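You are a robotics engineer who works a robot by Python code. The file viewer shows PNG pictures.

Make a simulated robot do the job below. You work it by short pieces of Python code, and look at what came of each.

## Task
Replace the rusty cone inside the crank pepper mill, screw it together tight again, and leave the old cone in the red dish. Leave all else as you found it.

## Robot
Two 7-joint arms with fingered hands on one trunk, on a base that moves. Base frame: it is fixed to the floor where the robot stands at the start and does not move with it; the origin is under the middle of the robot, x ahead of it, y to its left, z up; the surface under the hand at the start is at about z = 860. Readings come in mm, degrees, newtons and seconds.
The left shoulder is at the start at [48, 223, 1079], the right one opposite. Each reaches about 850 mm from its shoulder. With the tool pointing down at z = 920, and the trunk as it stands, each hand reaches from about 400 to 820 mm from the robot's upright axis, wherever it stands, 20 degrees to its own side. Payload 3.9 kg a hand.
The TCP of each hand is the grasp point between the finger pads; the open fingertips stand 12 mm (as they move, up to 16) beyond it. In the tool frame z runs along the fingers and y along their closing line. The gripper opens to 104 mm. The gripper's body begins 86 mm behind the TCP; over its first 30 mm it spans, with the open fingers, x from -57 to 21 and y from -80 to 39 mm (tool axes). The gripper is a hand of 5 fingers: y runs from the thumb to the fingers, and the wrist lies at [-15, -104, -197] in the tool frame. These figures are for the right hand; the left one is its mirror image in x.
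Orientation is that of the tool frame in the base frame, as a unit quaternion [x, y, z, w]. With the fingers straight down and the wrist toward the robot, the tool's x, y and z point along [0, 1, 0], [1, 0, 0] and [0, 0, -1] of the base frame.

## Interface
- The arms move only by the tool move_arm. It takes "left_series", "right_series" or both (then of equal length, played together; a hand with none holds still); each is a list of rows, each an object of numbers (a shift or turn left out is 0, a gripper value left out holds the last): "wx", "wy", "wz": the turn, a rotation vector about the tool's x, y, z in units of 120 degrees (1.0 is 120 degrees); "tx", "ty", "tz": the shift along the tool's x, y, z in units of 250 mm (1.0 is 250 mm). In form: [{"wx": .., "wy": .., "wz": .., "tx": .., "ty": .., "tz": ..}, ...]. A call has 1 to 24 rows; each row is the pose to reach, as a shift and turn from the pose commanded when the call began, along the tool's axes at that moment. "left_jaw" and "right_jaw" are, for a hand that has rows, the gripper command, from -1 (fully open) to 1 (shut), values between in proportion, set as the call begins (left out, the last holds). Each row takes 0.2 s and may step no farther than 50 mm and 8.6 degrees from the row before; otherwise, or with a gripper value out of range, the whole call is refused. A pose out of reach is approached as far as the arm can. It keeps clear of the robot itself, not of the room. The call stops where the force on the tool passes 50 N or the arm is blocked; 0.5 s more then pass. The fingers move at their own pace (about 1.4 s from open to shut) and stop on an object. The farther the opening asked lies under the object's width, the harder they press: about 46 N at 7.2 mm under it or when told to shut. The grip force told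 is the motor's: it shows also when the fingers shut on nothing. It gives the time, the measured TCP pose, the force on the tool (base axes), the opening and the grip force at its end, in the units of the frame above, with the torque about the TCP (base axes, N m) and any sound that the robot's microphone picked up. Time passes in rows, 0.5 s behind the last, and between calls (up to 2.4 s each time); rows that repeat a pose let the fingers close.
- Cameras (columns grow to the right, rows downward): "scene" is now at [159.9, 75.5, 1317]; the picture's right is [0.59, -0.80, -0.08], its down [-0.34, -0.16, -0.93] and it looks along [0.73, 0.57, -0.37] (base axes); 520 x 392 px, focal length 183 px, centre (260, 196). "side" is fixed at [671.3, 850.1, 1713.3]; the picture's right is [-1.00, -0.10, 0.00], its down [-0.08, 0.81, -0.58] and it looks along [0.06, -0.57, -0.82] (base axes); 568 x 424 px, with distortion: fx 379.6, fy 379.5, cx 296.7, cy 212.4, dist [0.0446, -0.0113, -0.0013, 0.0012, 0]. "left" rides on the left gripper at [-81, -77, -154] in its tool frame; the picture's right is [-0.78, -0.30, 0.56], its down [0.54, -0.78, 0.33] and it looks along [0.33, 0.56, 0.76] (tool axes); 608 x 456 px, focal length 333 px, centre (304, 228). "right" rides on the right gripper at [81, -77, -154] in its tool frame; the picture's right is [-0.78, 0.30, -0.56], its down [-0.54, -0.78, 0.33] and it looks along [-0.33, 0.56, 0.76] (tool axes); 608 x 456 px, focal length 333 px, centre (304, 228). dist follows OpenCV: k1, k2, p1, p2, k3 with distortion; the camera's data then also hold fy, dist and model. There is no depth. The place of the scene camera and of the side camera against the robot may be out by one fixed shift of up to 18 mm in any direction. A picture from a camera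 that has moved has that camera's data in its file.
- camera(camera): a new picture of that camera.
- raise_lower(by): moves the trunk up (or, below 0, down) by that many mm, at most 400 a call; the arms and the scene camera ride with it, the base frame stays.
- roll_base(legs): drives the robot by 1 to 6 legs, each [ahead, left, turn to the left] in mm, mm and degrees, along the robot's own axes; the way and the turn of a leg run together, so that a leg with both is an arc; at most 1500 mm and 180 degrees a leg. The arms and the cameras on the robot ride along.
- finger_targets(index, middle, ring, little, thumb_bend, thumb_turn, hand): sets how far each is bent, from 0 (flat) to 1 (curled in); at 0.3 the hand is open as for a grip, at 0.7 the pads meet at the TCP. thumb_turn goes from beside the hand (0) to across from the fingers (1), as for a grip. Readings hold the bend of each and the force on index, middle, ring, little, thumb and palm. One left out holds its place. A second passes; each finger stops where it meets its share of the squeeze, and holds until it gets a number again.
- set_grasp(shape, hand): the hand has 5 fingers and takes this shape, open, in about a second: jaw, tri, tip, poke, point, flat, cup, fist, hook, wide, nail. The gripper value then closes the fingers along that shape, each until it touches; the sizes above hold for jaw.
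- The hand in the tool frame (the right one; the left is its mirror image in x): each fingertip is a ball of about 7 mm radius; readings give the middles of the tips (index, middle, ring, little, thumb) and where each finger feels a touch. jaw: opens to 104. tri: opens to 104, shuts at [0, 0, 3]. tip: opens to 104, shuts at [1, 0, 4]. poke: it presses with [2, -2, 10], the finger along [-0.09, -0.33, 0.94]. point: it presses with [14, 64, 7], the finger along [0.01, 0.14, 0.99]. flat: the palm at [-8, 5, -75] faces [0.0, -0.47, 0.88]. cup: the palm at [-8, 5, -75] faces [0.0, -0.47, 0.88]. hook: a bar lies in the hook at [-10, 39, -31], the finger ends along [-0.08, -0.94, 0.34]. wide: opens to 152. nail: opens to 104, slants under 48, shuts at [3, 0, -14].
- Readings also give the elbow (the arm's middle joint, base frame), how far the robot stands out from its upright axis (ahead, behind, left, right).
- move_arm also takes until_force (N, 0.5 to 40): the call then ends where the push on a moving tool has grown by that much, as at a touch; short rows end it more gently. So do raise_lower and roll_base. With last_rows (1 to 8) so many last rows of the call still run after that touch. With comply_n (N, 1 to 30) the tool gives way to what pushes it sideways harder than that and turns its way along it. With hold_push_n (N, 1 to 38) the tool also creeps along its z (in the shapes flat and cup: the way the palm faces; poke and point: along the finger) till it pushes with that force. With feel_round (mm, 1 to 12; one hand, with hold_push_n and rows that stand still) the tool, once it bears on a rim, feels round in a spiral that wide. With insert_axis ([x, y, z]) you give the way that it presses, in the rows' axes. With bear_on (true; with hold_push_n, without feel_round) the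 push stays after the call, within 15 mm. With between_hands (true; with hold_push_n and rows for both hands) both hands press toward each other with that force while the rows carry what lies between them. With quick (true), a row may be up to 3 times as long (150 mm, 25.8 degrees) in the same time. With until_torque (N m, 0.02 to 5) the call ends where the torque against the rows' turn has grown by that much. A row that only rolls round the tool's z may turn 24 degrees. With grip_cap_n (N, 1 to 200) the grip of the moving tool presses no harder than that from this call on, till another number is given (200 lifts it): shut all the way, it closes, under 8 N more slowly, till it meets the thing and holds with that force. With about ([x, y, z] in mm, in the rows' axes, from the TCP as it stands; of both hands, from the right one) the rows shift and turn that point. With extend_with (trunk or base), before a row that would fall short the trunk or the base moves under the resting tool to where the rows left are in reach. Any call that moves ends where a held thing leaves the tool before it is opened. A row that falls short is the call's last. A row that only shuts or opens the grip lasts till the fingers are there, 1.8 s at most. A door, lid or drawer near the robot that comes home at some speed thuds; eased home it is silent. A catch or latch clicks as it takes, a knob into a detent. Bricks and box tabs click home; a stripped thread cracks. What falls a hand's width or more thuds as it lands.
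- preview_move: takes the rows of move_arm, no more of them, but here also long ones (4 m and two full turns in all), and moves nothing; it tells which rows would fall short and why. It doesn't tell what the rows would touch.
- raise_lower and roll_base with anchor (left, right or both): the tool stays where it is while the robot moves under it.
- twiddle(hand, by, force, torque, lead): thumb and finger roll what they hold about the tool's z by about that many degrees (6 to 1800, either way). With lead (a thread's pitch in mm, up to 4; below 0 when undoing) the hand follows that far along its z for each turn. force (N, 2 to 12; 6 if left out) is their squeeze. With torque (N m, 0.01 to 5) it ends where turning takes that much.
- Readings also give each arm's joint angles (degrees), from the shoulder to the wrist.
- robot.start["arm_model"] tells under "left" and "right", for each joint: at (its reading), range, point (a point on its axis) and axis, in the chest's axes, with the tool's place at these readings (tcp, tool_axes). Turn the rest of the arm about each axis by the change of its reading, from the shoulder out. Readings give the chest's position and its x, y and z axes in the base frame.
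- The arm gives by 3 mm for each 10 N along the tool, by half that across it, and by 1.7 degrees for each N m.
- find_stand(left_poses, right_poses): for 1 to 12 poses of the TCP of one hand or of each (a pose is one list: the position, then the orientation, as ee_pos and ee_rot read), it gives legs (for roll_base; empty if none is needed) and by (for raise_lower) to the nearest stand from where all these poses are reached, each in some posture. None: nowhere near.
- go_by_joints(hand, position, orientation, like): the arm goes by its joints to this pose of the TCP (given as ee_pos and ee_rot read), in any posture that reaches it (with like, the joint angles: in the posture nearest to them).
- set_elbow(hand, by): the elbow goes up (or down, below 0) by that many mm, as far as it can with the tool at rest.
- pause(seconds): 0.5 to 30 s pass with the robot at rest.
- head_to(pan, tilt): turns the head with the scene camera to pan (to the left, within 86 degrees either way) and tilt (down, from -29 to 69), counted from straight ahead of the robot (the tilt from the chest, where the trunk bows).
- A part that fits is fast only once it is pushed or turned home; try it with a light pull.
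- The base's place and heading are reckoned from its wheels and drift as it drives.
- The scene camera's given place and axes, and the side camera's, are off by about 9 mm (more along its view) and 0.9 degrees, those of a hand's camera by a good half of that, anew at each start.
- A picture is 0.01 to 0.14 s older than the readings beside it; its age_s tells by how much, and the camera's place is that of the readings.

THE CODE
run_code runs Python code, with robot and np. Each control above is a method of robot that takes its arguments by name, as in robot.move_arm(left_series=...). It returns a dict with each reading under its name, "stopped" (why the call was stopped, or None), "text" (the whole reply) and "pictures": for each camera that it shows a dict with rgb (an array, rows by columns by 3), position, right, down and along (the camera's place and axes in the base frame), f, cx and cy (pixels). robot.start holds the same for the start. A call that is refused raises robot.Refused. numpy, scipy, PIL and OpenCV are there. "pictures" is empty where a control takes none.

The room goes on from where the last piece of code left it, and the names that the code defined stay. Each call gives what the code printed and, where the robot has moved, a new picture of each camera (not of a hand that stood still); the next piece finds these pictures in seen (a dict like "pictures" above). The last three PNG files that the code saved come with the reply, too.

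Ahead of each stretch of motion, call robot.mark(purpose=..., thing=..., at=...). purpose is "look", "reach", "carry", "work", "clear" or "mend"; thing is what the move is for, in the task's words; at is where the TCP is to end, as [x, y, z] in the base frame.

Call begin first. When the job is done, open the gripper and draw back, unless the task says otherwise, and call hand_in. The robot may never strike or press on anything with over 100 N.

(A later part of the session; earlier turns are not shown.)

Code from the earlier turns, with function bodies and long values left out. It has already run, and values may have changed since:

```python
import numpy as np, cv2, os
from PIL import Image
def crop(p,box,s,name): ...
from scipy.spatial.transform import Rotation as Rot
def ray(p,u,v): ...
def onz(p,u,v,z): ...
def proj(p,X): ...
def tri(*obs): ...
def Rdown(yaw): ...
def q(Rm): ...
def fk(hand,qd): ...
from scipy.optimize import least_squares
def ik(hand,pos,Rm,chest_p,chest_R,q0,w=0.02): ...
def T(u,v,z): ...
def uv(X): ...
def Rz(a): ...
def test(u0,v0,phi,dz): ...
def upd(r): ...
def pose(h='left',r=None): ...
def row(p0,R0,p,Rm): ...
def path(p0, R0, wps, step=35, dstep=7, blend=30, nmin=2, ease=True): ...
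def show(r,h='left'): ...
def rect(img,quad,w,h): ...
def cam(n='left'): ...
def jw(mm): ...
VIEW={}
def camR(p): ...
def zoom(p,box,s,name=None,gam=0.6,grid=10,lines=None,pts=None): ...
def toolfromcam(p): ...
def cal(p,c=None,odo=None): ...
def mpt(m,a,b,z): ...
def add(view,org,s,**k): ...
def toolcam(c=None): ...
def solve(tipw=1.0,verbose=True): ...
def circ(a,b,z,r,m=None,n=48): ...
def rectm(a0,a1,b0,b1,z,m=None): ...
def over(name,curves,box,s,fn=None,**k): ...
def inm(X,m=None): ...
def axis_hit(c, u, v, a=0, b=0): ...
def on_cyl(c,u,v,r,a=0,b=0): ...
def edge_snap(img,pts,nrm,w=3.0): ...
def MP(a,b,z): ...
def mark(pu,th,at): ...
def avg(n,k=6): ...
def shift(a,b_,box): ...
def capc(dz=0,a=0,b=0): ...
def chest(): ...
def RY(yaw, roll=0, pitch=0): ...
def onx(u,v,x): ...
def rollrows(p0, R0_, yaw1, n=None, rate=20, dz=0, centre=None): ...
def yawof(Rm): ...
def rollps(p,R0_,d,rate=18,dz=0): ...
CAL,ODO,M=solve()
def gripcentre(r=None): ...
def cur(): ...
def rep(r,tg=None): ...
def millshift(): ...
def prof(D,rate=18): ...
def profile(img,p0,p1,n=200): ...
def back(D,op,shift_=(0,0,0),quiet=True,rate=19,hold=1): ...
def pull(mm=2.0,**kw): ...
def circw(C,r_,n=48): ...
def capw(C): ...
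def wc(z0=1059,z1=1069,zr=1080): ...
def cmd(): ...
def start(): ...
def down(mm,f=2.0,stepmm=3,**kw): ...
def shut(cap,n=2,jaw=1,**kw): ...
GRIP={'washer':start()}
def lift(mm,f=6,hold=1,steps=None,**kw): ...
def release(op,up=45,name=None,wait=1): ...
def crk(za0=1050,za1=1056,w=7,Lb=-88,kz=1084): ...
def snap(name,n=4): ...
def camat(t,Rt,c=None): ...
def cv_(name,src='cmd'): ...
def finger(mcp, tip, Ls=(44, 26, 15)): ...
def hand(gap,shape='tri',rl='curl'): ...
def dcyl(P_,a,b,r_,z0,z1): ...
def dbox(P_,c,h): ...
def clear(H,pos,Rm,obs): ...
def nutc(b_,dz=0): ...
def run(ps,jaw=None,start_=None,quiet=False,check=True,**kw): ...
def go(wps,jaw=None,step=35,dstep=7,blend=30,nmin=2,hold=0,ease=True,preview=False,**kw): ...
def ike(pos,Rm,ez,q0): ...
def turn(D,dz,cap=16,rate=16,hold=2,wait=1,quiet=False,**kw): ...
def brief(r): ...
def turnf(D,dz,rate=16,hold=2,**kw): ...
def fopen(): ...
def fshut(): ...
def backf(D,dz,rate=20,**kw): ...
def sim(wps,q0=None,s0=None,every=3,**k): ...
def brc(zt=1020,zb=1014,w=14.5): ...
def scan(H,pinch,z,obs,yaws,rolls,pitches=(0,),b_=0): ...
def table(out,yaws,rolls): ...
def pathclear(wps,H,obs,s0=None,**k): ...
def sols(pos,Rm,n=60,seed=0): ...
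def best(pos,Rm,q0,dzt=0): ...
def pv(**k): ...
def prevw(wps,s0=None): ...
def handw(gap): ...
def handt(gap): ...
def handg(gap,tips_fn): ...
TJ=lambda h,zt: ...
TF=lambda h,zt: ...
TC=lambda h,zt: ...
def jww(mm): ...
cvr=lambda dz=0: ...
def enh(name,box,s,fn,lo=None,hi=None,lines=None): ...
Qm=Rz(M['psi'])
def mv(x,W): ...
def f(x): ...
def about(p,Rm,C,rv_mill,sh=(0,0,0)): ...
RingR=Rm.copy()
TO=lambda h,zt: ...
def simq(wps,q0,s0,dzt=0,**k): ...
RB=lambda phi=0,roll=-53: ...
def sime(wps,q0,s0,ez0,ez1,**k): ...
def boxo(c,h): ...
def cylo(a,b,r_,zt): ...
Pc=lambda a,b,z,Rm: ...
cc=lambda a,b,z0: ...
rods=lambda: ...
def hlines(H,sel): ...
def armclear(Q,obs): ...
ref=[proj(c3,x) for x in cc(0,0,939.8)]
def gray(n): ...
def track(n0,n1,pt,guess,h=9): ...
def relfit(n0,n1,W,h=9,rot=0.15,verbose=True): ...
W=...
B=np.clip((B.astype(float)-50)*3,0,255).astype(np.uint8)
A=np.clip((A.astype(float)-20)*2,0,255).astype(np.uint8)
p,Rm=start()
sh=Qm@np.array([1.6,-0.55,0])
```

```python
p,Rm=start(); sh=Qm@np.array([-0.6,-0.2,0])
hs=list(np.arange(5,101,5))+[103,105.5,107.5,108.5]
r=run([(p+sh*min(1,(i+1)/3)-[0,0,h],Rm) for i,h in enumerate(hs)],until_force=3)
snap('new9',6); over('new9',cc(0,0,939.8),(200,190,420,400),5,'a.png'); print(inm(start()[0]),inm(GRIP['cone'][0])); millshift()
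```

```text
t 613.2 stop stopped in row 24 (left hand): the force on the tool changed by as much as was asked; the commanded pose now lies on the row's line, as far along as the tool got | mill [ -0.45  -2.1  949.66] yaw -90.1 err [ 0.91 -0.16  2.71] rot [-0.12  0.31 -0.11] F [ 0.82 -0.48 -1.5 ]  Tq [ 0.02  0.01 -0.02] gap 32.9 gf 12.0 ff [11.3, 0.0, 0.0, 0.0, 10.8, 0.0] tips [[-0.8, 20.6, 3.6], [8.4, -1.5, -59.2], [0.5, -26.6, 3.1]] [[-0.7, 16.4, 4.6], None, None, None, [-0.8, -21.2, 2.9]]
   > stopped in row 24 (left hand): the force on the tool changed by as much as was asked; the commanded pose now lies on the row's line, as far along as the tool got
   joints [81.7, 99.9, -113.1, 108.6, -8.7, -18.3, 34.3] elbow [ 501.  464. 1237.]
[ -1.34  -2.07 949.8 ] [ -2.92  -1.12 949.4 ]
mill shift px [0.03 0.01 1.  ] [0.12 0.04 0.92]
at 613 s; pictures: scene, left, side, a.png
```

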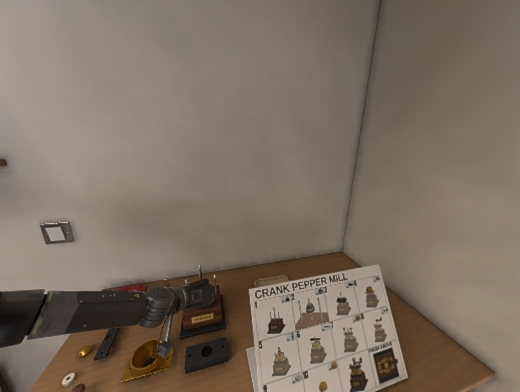

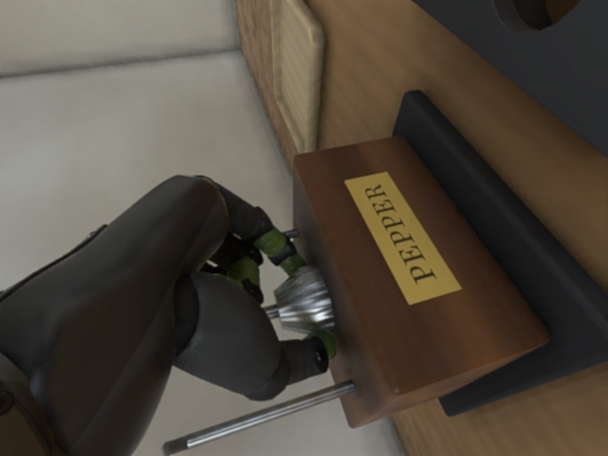

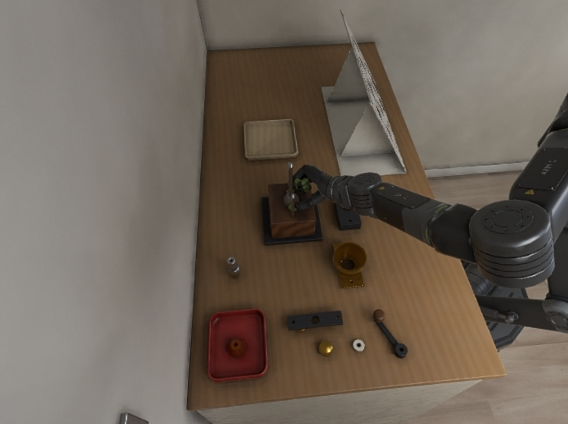

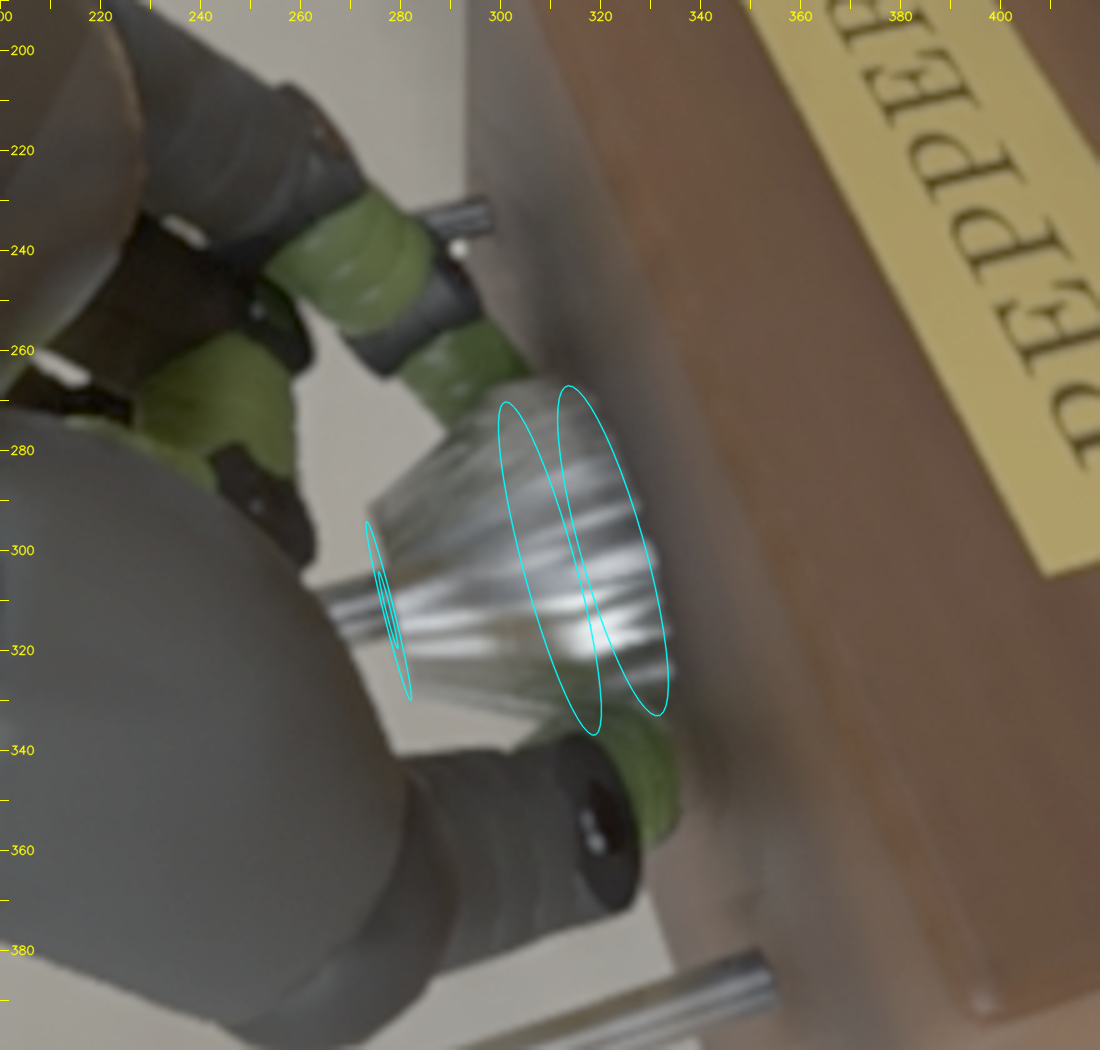

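```python
p,Rm=start(); mark('clear','new cone',p+Qm@np.array([-62,0,26]))
r=run([(p,Rm)]*2+[(p+Qm@np.array(x,float),Rm) for x in [(-1.5,0,1.5),(-7,0,5),(-18,0,11),(-34,0,17),(-50,0,22),(-60,0,25),(-62,0,26)]],jaw=jw(45))
snap('new10',6); over('new10',cc(0,0,939.8),(230,230,420,400),5,'a.png')
H=handg(54,TJ)
for yaw in (-6,-10):
  for roll,b in ((13,11),(16,6),(18,3),(20,1),(22,-1)):
    Rm=RY(yaw,roll); pos=MP(0,b,958.5+1)-Rm@np.array([0,0,4.])
    tp=np.array([inm(pos+Rm@np.array(x)) for x in TJ(34.3,4)+[(0,-35,3)]])
    print(yaw,roll,b,clear(H,pos,Rm,['rod','rodL']),'b',tp[:,1].round(0),'z',(tp[:,2]-1).round(0))
# where the parked block lies
c=cv_('ring_parked'); enh('ring_parked',(260,245,450,385),6,'b.png',lines=[proj(c,x) for x in (rectm(-176,-120,-71,49,886),circ(-148,-11,886,15.5),circ(-148,-58.9,886,4))])
```

```text
t 616.3 stop None | mill [-62.29  -2.35 975.14] yaw -90.0 err [ 1.05 -0.28 -0.66] rot [-0.11  0.32 -0.02] F [-1.01 -0.91 -0.7 ]  Tq [-0.   -0.02  0.  ] gap 44.4 gf 0.1 ff [0.0, 0.0, 0.0, 0.0, 0.0, 0.0] tips [[-0.3, 28.9, 3.6], [7.8, -3.4, -48.5], [0.1, -31.0, 2.6]] 
   joints [77.6, 106.3, -108.2, 123.3, -4.1, -26.5, 28.4] elbow [ 474.  489. 1251.]
-6 13 11 [(7.6, 'rodL', 'palm'), (8.0, 'rod', 'palm')] b [ 2. 18. 35. 53. 15.] z [960. 956. 956. 967. 959.]
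-6 16 6 [(6.4, 'rodL', 'palm'), (8.2, 'rod', 'palm')] b [-3. 13. 30. 48. 10.] z [960. 955. 955. 965. 959.]
-6 18 3 [(5.4, 'rodL', 'palm'), (8.6, 'rod', 'palm')] b [-6. 10. 27. 45.  7.] z [960. 955. 954. 963. 959.]
-6 20 1 [(4.4, 'rodL', 'palm'), (9.8, 'rod', 'palm')] b [-8.  8. 24. 43.  5.] z [960. 955. 953. 962. 959.]
-6 22 -1 [(3.1, 'rodL', 'palm'), (11.0, 'rod', 'palm')] b [-10.   6.  22.  42.   3.] z [961. 954. 952. 960. 959.]
-10 13 11 [(7.9, 'rod', 'palm'), (9.0, 'rodL', 'palm')] b [-0. 16. 32. 50. 17.] z [960. 956. 956. 967. 959.]
-10 16 6 [(8.1, 'rod', 'palm'), (8.2, 'rodL', 'palm')] b [-5. 10. 27. 45. 12.] z [960. 955. 955. 965. 959.]
-10 18 3 [(6.9, 'rodL', 'palm'), (8.5, 'rod', 'palm')] b [-8.  7. 24. 42.  9.] z [960. 955. 954. 963. 959.]
-10 20 1 [(5.5, 'rodL', 'palm'), (9.8, 'rod', 'palm')] b [-10.   5.  22.  41.   7.] z [960. 955. 953. 962. 959.]
-10 22 -1 [(4.1, 'rodL', 'palm'), (11.0, 'rod', 'palm')] b [-12.   3.  19.  39.   5.] z [961. 954. 952. 960. 959.]
at 616 s; pictures: scene, left, side, a.png, b.png
```

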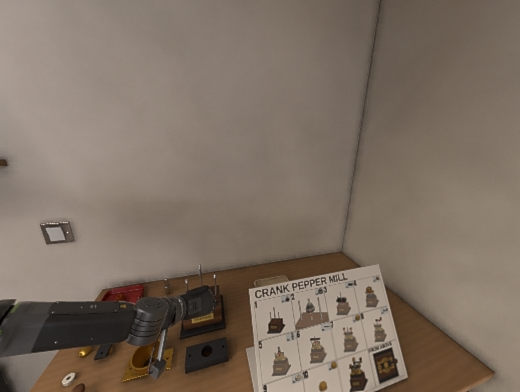

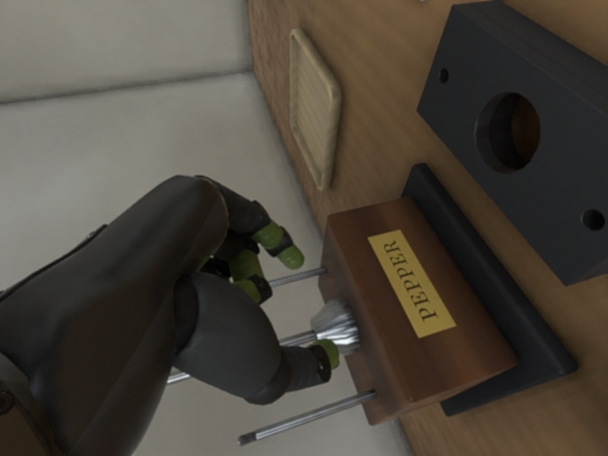

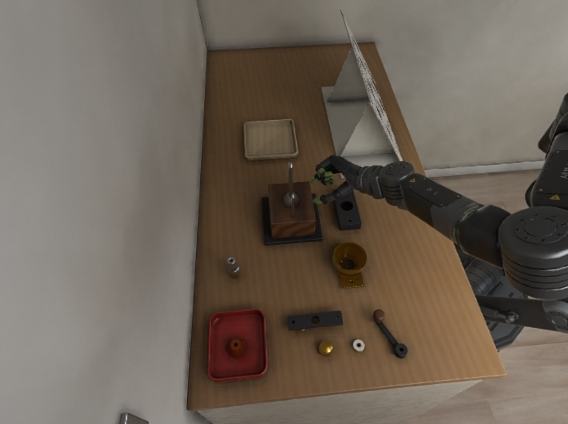

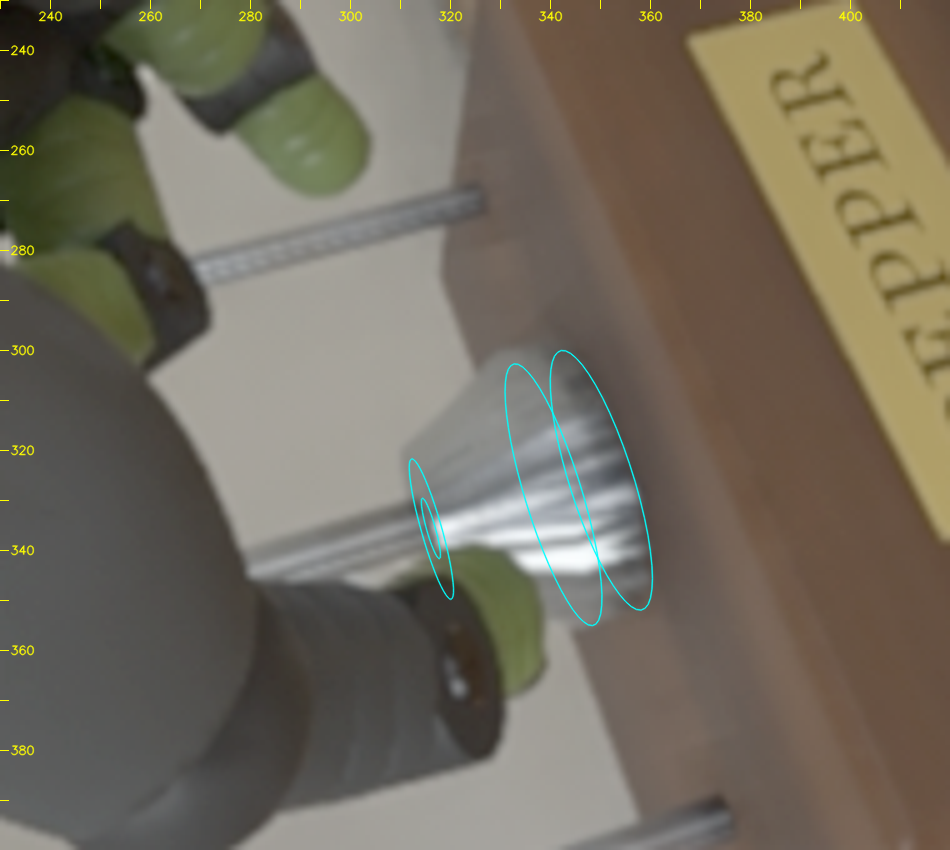

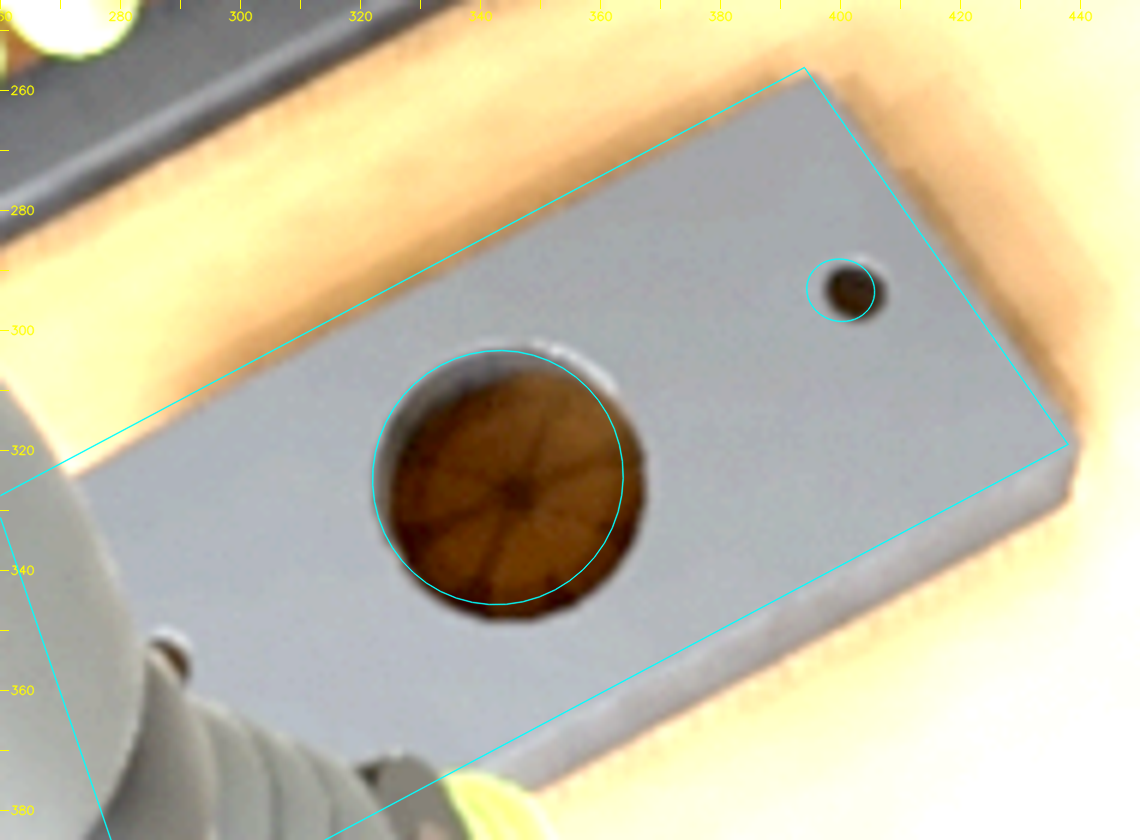

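```python
Pg=MP(-149.2,-12+2.5,878.5)-RingR@np.array([0,0,4.])
mark('reach','ring block of the pepper mill',Pg)
r=upd(robot.set_grasp(shape='jaw',hand='left'))
wps=[(MP(-125,-2,985),RY(-45,-12)),(Pg+[0,0,62],RingR),(Pg+[0,0,34],RingR)]
res=pathclear(wps,handg(104,TJ),['rod','rodL','rodR','box','hopP','ringP','sheet'],blend=[30,12])
Q=simq(wps+[(Pg,RingR)],r['left_joint angles'],start(),blend=[30,12,5]); print(Q[::3].round(0).astype(int),armclear(Q,['sheet']))
if min(x[0][0] for x in res)>12:
    r=go(wps,jaw=jw(78),dstep=7.5,blend=[30,12],hold=2); snap('ringb1',8)
    c=cv_('ringb1'); enh('ringb1',(250,215,450,385),5.5,'a.png',lines=[proj(c,x) for x in (rectm(-177.2,-121.2,-72,48,886),circ(-149.2,-12,886,17),circ(-149.2,-59.9,886,4))])
```

```text
min clear ((19.5, 'box', 'ring'), array([-144.,   -7.,  953.]))
[[  77  106 -108  124   -2  -28   29    0  475  486 1252  571  236 1111]
 [  77  105 -102  127   18  -39   31    0  480  482 1253  562  215 1136]
 [  78  104  -98  129   34  -48   37    0  485  477 1251  562  198 1160]
 [  81  103  -96  127   47  -54   46    0  490  473 1248  572  190 1174]
 [  82  105 -101  129   41  -52   69    0  481  481 1247  559  202 1159]
 [  85  106 -109  131   33  -51   94    0  475  487 1242  545  212 1136]
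 [  85  101 -123  126   16  -46  117    0  495  468 1235  539  215 1074]] (146, 'sheet')
t 621.7 stop None | mill [-148.5    -9.23  915.85] yaw -6.2 err [ 0.6  -0.97 -0.45] rot [-0.    0.21 -0.28] F [-0.94  0.41 -0.5 ] Fm [ 0.16 -0.69 -0.1 ] Tq [-0.02 -0.05  0.01] gap 78.7 gf 0.1 ff [0.1, 0.0, 0.0, 0.0, 0.1, 0.0] tips [[-6.3, 46.5, 4.4], [10.8, 47.5, 4.2], [0.3, -46.6, 3.0]] 
   joints [80.4, 103.3, -113.1, 129.3, 23.0, -47.8, 111.1] elbow [ 490.  476. 1240.]
at 622 s; pictures: scene, left, side, a.png
```

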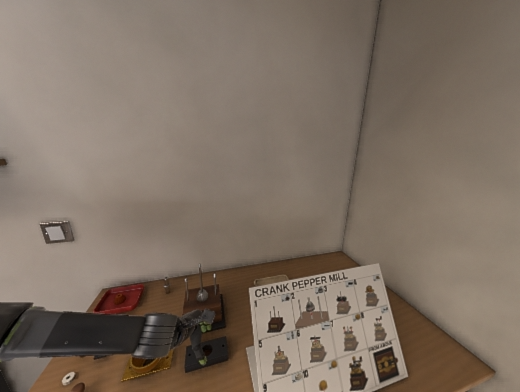

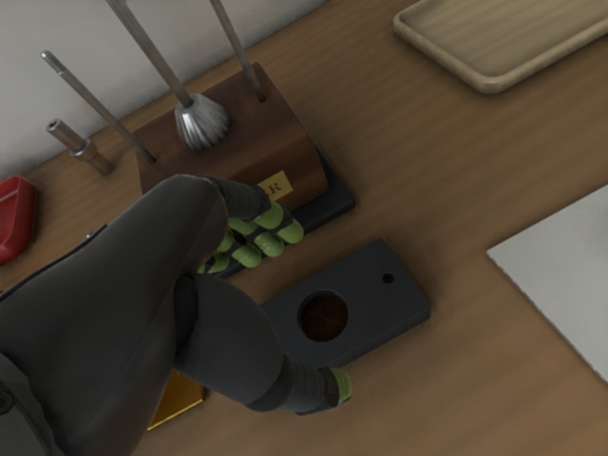

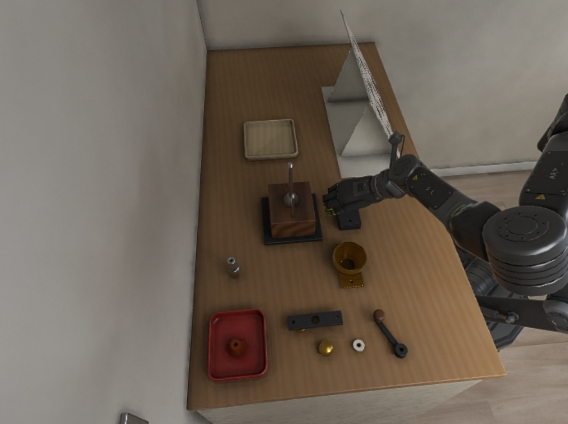

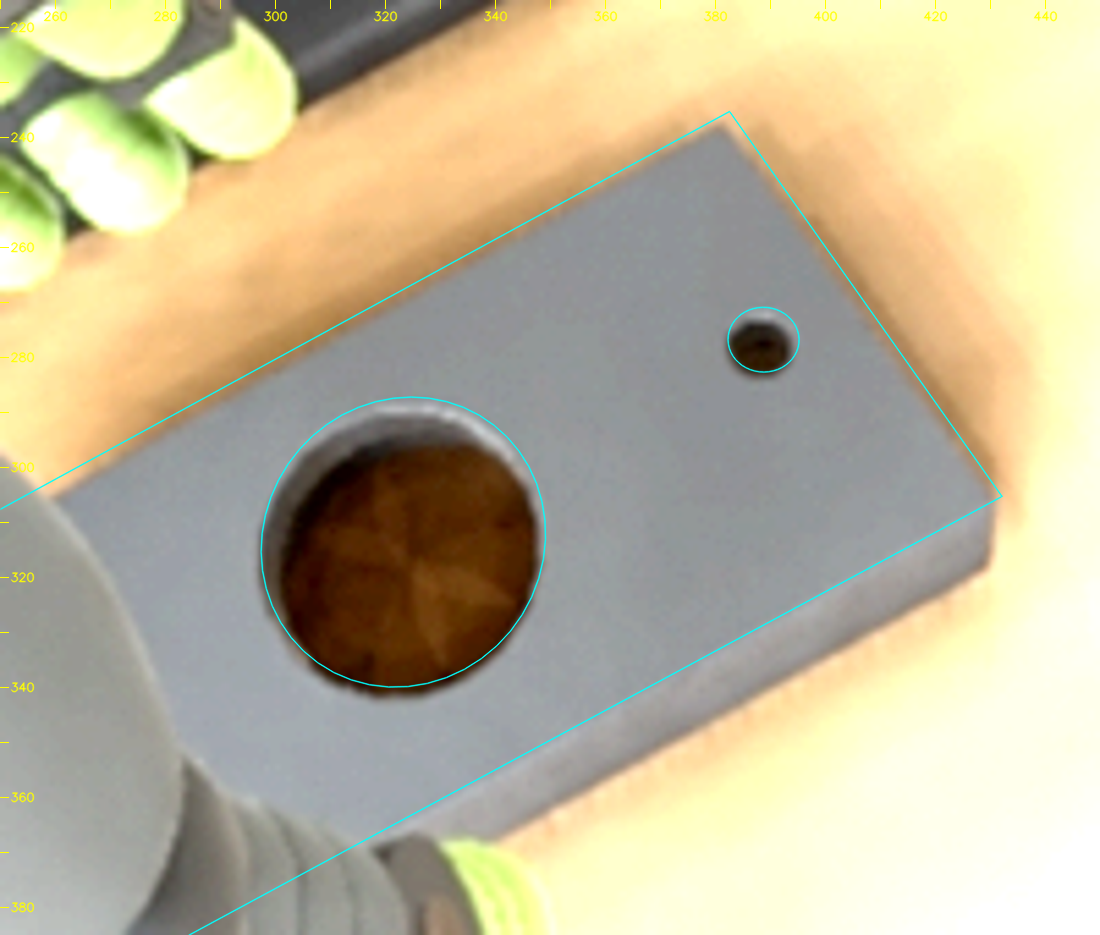

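```python
p,Rm=start(); Pg=MP(-150,-9.3,878.5)-RingR@np.array([0,0,4.])
r=run([(p+(Pg-p)*f_,RingR) for f_ in (.15,.3,.45,.6,.75,.9,1,1)],until_force=3)
assert not r['stopped']
r=shut(46,n=4); snap('ringb2',8); GRIP['ringb']=start()
Pm=lambda z: MP(0,2.5,z)-RingR@np.array([0,0,4.])
mark('carry','ring block of the pepper mill',Pm(958))
p,Rm=start()
wps=[(p+[0,0,150],RingR),(MP(-85,0,1128),RingR),(Pm(1134),RingR),(Pm(1062),RingR)]
Q=simq(wps,r['left_joint angles'],start(),blend=[40,40,14]); print(Q[::3].round(0).astype(int))
r=go(wps,blend=[40,40,14],step=28,hold=2); snap('ringb3',10)
enh('ringb3',(230,185,460,365),5,'a.png'); enh('ring6',(230,185,460,365),5,'b.png')
```

```text
t 623.7 stop None | mill [-150.68   -9.88  881.63] yaw -6.3 err [-0.77 -1.82 -0.67] rot [-0.03  0.15 -0.29] F [ 0.51 -0.01 -0.2 ]  Tq [-0.01  0.01 -0.01] gap 78.7 gf 0.0 ff [0.1, 0.0, 0.1, 0.0, 0.1, 0.0] tips [[-6.3, 46.5, 4.4], [10.8, 47.5, 4.2], [0.3, -46.6, 3.0]] 
   joints [78.8, 99.3, -118.6, 126.2, 14.1, -46.1, 120.2] elbow [ 502.  460. 1236.]
t 626.0 stop None | mill [-150.48   -9.57  881.44] yaw -6.3 F [ 0.41  0.94 -0.5 ] Fm [ 0.31  0.1  -0.04] Tq [-0.03  0.03 -0.02] gap 38.7 gf 45.9 ff [23.6, 14.0, 5.0, 2.3, 44.6, 0.0] tips [[-5.3, 32.6, 3.3], [11.5, 32.4, 4.7], [-2.5, -31.6, 2.7]] [[-6.8, 30.2, 3.8], [10.4, 28.4, 3.6], [26.3, 25.6, 0.5], [43.5, 22.9, -12.2], [-0.9, -27.7, 3.1]]
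[[  79  101 -116  127   17  -47  117    0  496  469 1239  538  215 1079]
 [  82  109  -99  135   41  -55   97    0  462  498 1249  538  215 1174]
 [  87  110  -82  129   63  -65   79    0  459  500 1247  573  220 1265]
 [  90  102  -75  110   72  -69   63    0  492  473 1244  653  227 1316]
 [  86  101  -83  103   70  -57   62    0  499  466 1245  688  229 1258]]
t 630.3 stop None | mill [   1.49    2.34 1067.14] yaw -5.8 err [ 1.39 -1.4   1.34] rot [0.06 0.09 0.17] F [ 0.45 -0.3  -5.3 ] Fm [ 0.    0.01 -5.74] Tq [-0.01  0.02 -0.01] gap 37.4 gf 45.8 ff [22.9, 13.6, 6.6, 2.8, 46.1, 0.0] tips [[-7.1, 33.2, 4.0], [11.7, 30.7, 4.5], [0.5, -31.9, 3.4]] [[-7.4, 28.6, 4.1], [10.7, 27.2, 3.9], [28.2, 25.1, -0.6], [42.5, 22.9, -12.0], [-0.1, -28.4, 2.4]]
   joints [87.4, 100.7, -85.4, 103.8, 68.7, -56.1, 63.5] elbow [ 506.  467. 1243.]
at 630 s; pictures: scene, left, side, a.png, b.png
```

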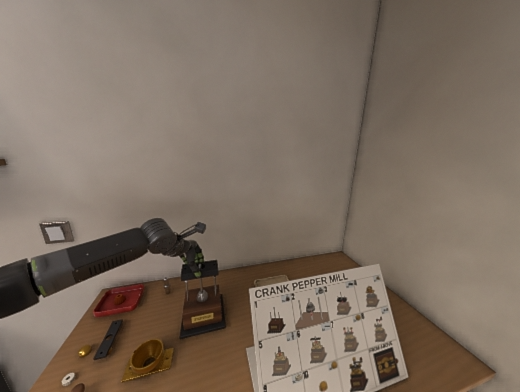

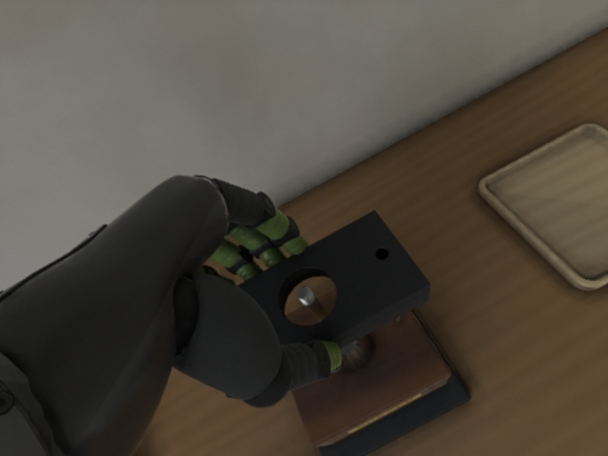

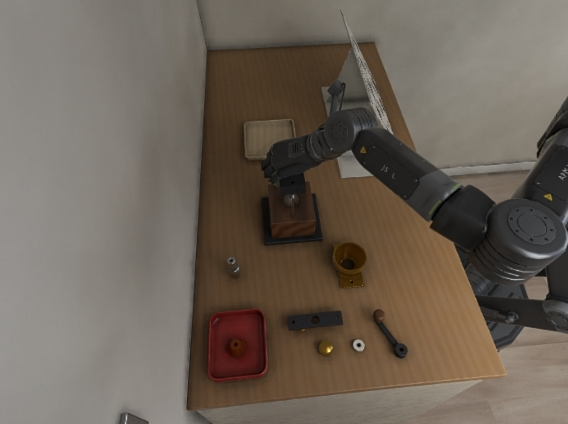

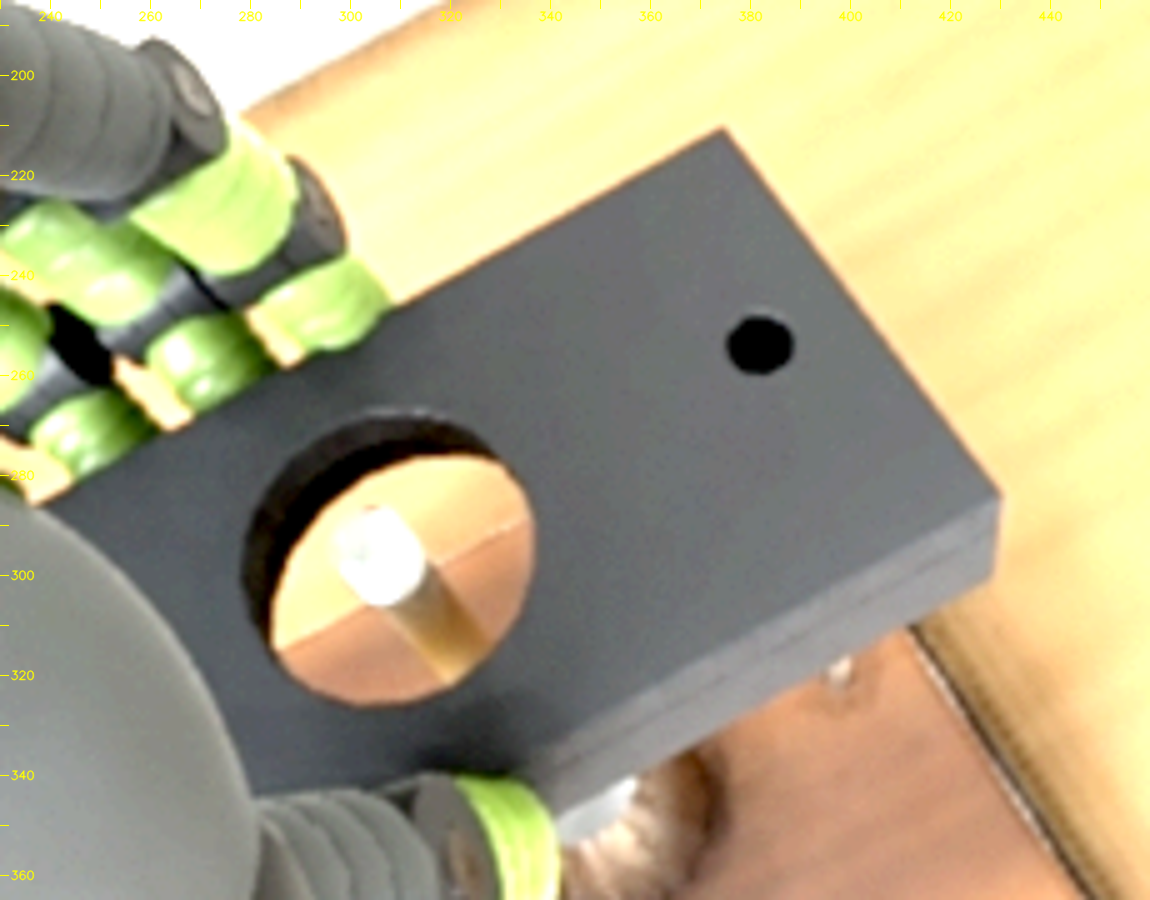

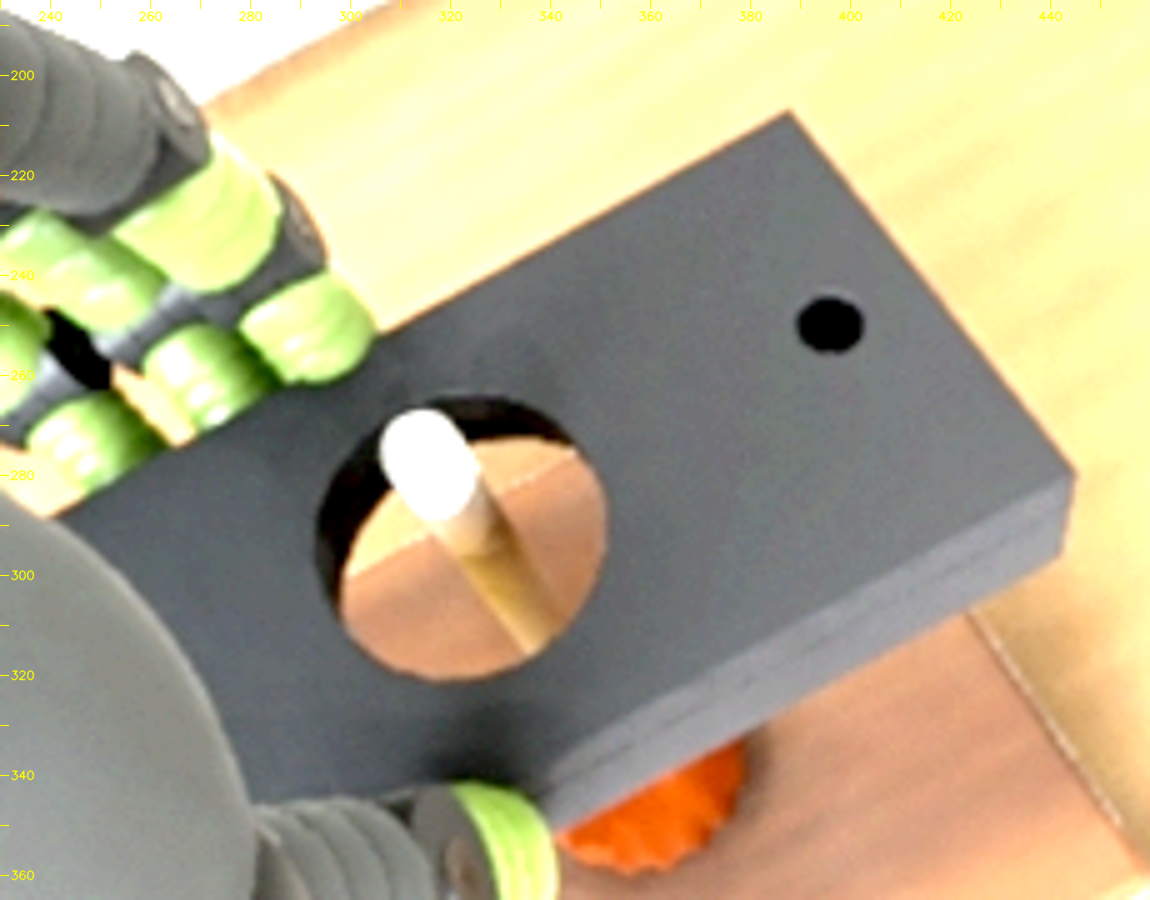

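```python
from scipy.ndimage import map_coordinates, gaussian_filter
def seg(p0,p1,n=14): return np.linspace(np.array(p0,float),np.array(p1,float),n)
def arc(c,r_,t0=0,t1=360,n=36): t=np.radians(np.linspace(t0,t1,n)); return np.array(c,float)+r_*np.stack([np.cos(t),np.sin(t),0*t],1)
def place(x,P_): return (P_@Rot.from_rotvec(np.radians(x[3:6])).as_matrix().T+x[:3])@Qm.T+[M['x0'],M['y0'],0]
def edgefit(name,model,x0,sig,cam_=None,rng=(4,3,2,1.5),fn=None,box=None,s=5,thr=0.8):
    c=cam_ or cv_(name); img=VIEW[name]['rgb'].astype(float); img=gaussian_filter(255*(img/255)**0.6,(0.6,0.6,0)); x=np.array(x0,float); x0=x.copy(); sig=np.array(sig,float)
    pr=lambda x:[proj(c,place(x,P_)) for P_ in model(x)]
    for R_ in rng:
        cur_=pr(x); Nn=[];Mm=[];Ww=[]
        for q in cur_:
            t=np.gradient(q,axis=0); t/=np.linalg.norm(t,axis=1)[:,None]; n=np.stack([-t[:,1],t[:,0]],1); ds=np.arange(-R_-.5,R_+.51,.1)
            I=0
            for k in (-1,0,1):
                S_=q[:,None]+n[:,None]*ds[None,:,None]+k*t[:,None]-0.5
                I=I+np.stack([map_coordinates(img[...,ch],[S_[...,1],S_[...,0]],order=3 if False else 1,mode='nearest') for ch in range(3)],-1)/3
            G=np.linalg.norm(I[:,10:]-I[:,:-10],axis=-1); dd=ds[5:-5]; G=gaussian_filter(G,(0,2))
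            j=G.argmax(1); g=G.max(1); ok=(j>0)&(j<len(dd)-1)&(g>thr)
            Nn.append(n);Mm.append(q+n*dd[j][:,None]);Ww.append(ok*np.minimum(g/8,1))
        Nn=np.vstack(Nn);Mm=np.vstack(Mm);Ww=np.concatenate(Ww)
        f=lambda x: np.r_[((np.vstack(pr(x))-Mm)*Nn).sum(1)*Ww/0.25,(x-x0)/sig]
        s_=least_squares(f,x,loss='soft_l1'); x=s_.x
    sd=np.sqrt(np.diag(np.linalg.inv(s_.jac.T@s_.jac))); rms=np.median(np.abs(s_.fun[:len(Ww)][Ww>0]))*.25
    if fn: zoom(VIEW[name],box,s,fn,lines=pr(x),gam=.45)
    return x,sd,rms
def blockm(x):
    w,l,h,rc,rs=x[6:11]
    return [seg((w,-l+2,0),(w,-18,0)),seg((-w+2,-l,0),(w-2,-l,0)),seg((-w,-l+2,0),(-w,-14,0)),seg((-w,-l+2,-h),(-w,-18,-h)),seg((-w,-l,-3),(-w,-l,-h+3),5),arc((0,0,0),rc),arc((0,-47.9,0),rs,n=20)]
g0=[28,60,25,16.7,3.7]; e=1e-3
for n,x0 in (('ring3',[0,0,966,0,0,0]),('ring1',[0,0,966,0,0,0]),('ringb1',[-150,-12,886,0,0,0]),('ringb2',[-150,-12,886,0,0,0]),('ring_parked',[-149,-12,886,0,0,0])):
    x,sd,rms=edgefit(n,blockm,x0+g0,[3,3,1,e,e,2,2,2,2,2,1]); print(n,x.round(2),round(rms,2))
```

```text
ring3 [  0.16   0.26 965.68  -0.    -0.     1.07  27.47  59.74  27.45  16.52
   3.89] 0.11
ring1 [ -0.41  -0.19 965.04  -0.     0.     0.46  27.58  59.9   28.39  16.42
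   3.93] 0.11
ringb1 [-150.71  -10.95  886.8     0.     -0.      0.74   27.55   59.94   26.13
   16.43    3.29] 0.17
ringb2 [-149.44  -11.15  886.92    0.     -0.      2.05   27.48   59.83   26.07
   16.49    3.38] 0.12
ring_parked [-149.96  -12.02  887.6     0.     -0.      0.44   27.68   59.96   26.35
   16.37    3.21] 0.11
at 630 s; pictures: none, as the robot has not moved
```

```python
gB=[27.5,59.9,26,16.5,3.5]
def blockpose(n,x0,fn=None,cam_=None):
    x,sd,rms=edgefit(n,blockm,list(x0)+gB,[4,4,5,4,1.5,3,e,e,e,e,.3],fn=fn,box=(230,185,460,365),cam_=cam_,rng=(5,3,2,1.5)); print(n,x[:6].round(2),'sd',sd[:6].round(2),round(rms,2)); return x
xb={}
xb['ring3']=blockpose('ring3',[0,0,966,0,0,0]); xb['ring4']=blockpose('ring4',[0,0,995,1.5,0,0]); xb['ring5']=blockpose('ring5',[0,0,1022,3,0,0])
xb['ring6']=blockpose('ring6',[0,0,1061,0,0,0]); xb['ringb2']=blockpose('ringb2',[-150,-12,886,0,0,0]); xb['ringb3']=blockpose('ringb3',[0,0,1068,0,0,0],'a.png')
W=[MP(0,0,1078),MP(-55,-62,940),MP(-55,62,940),MP(-74,-74,872),MP(-55,-35,915),MP(-55,35,915),MP(112,-225,877),MP(-39,-226,877),MP(-55,62,875)]
c=cv_('ring6'); zoom(c,(230,130,608,456),3,'b.png',pts=proj(c,np.array(W)))
xr=relfit('ring6','ringb3',W,h=7,rot=0.3)
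```

```text
ring3 [  0.16   0.34 965.69   0.04   0.61   0.95] sd [0.09 0.04 0.18 0.31 0.15 0.14] 0.19
ring4 [ -0.42   0.27 994.71   2.66   0.46   0.93] sd [0.09 0.05 0.18 0.25 0.12 0.12] 0.12
ring5 [  -0.71    0.8  1021.44    3.37    0.19    0.69] sd [0.09 0.06 0.2  0.29 0.14 0.13] 0.19
ring6 [  -0.97    1.77 1060.45    1.71    0.18    1.22] sd [0.11 0.05 0.25 0.29 0.14 0.14] 0.18
ringb2 [-149.48  -11.16  886.98    0.29   -0.09    2.14] sd [0.09 0.04 0.19 0.24 0.14 0.12] 0.15
ringb3 [  -0.16    0.7  1069.83    2.34   -0.19    1.5 ] sd [0.12 0.06 0.24 0.3  0.14 0.15] 0.18
ncc [np.float32(0.88), np.float32(0.94), np.float32(0.94), np.float32(1.0), np.float32(0.99), np.float32(1.0), np.float32(0.99), np.float32(0.98), np.float32(0.99)]
res [ 0.1 -0.1 -0.9  1.  -0.7  0.3  0.   0.  -0.   0.   0.3 -0.1 -0.1 -0.1
  0.  -0.   1.  -0.6]
offset of true pose vs cmd (relative to ring6 ) [ 2.55 -0.55  1.19 -0.15 -0.17  0.1 ] sd [0.22 0.14 0.48 0.06 0.08 0.04]
at 630 s; pictures: a.png, b.png
```

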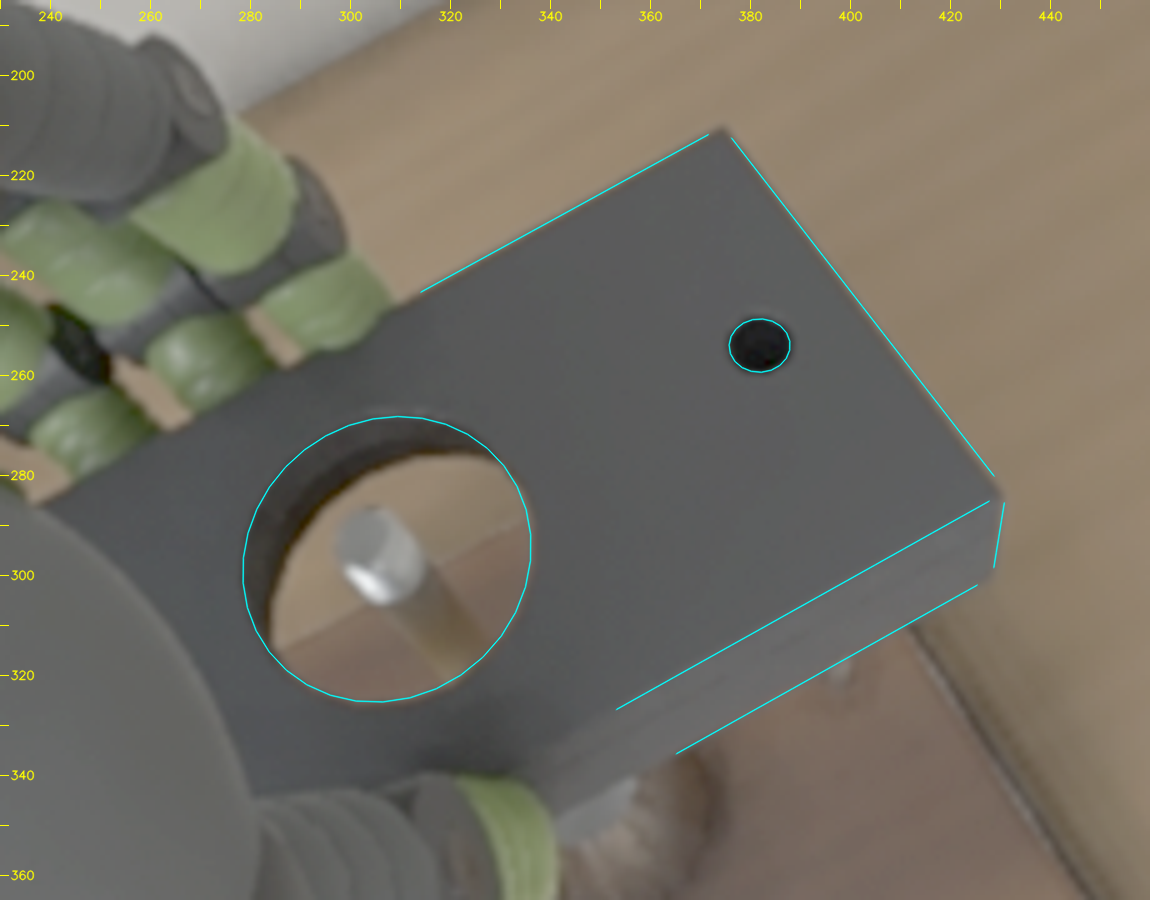

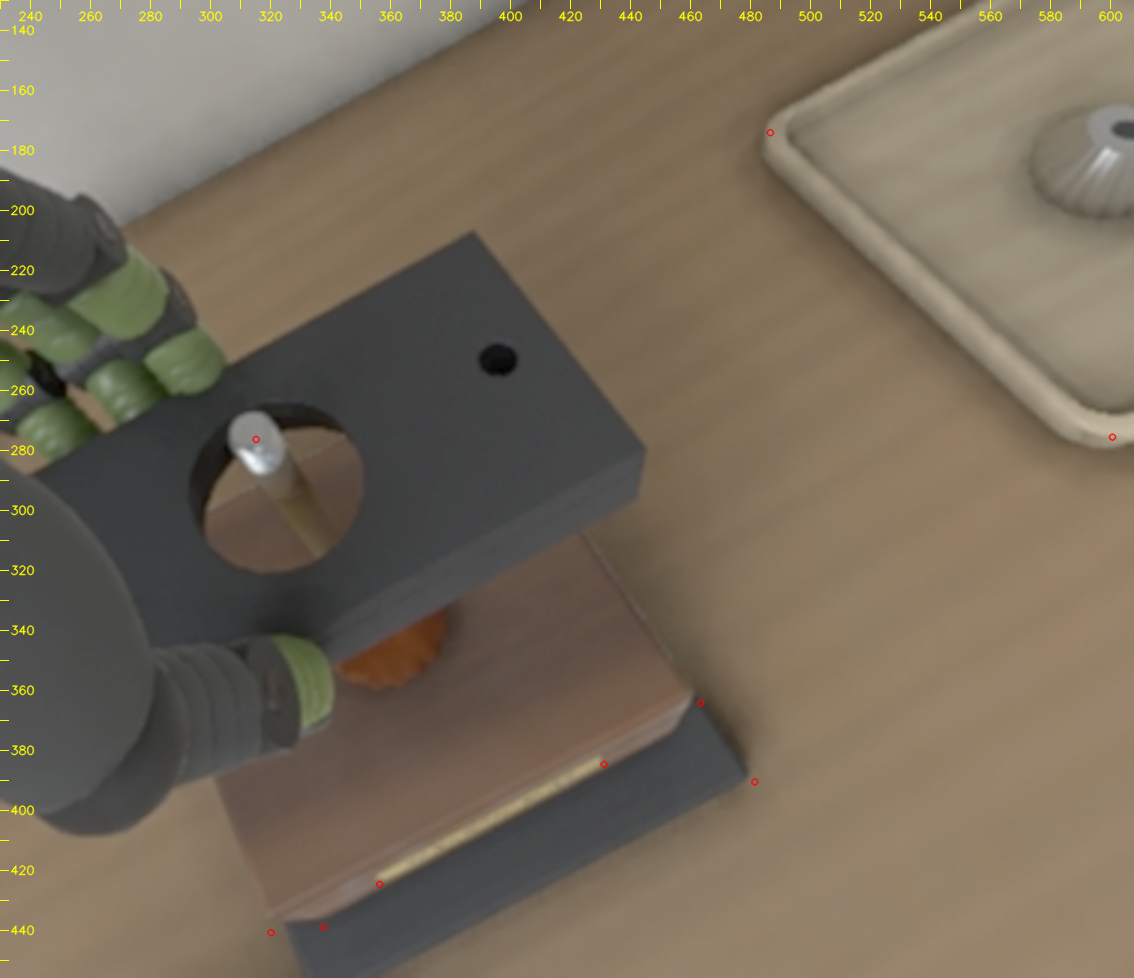

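```python
def rodsil(c,a,b,z0,z1,r_,n=8):
    o=inm(c['position']); d=np.array([a,b])-o[:2]; d/=np.linalg.norm(d); nn=np.array([-d[1],d[0]])
    return [seg((a+s*r_*nn[0],b+s*r_*nn[1],z0-1000),(a+s*r_*nn[0],b+s*r_*nn[1],z1-1000),n) for s in (1,-1)]
def millm_for(c,zr=(1050,1076),side=False):
    o=inm(c['position']); az=np.degrees(np.arctan2(-o[1],-o[0]))
    rs=rodsil(c,0,0,*zr,3.85,12)
    def m(x):
        A_,B_,pa,pb=x[6:10]
        return rs+[arc((0,0,78.5),3.2,az-70,az+70,8),seg((-A_+3,-B_,-60.5),(-20,-B_,-60.5)),seg((-pa,-pb+4,-139.5),(-pa,20,-139.5)),seg((-pa+3,-pb,-129),(-45,-pb,-129),8),seg((-A_,-B_+4,-62),(-A_,B_-10,-62))]
    return m
xm={}
for n in ('ring1','ring3','ring4','ring5','ring6','ringb3'):
    c=cv_(n); x,sd,rms=edgefit(n,millm_for(c),[0,0,1000,0,0,0,53,61,72,72],[3,3,1.5,.15,.15,.3,2,2,2,2],rng=(5,4,2,1.5),fn={'ring4':'a.png','ringb3':'b.png'}.get(n),box=(220,180,520,456),s=3.6); print(n,x.round(2),sd[:3].round(2),round(rms,2)); xm[n]=x
```

```text
ring1 [  -0.32   -0.02 1000.06    0.4     0.16    0.06   56.47   63.46   74.39
   74.08] [0.66 0.31 0.79] 0.1
ring3 [  -2.92   -1.02 1002.59   -0.14   -0.05    0.22   52.2    59.86   71.72
   70.62] [0.51 0.22 0.34] 0.09
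ring4 [  -2.87   -0.26 1003.66    0.06    0.02    0.23   54.25   61.25   71.83
   71.49] [0.69 0.29 0.73] 0.14
ring5 [  -2.71    1.43 1004.42    0.78    0.11    0.17   54.41   63.35   72.33
   74.05] [0.64 0.38 0.89] 0.09
ring6 [  -0.85    0.09 1005.67    0.15    0.01   -0.06   54.08   61.02   71.83
   72.73] [0.79 0.21 1.48] 0.15
ringb3 [  -1.1     0.82 1004.39   -0.05    0.01   -0.28   56.56   61.89   72.05
   76.74] [0.92 0.28 1.84] 0.15
at 630 s; pictures: a.png, b.png
```

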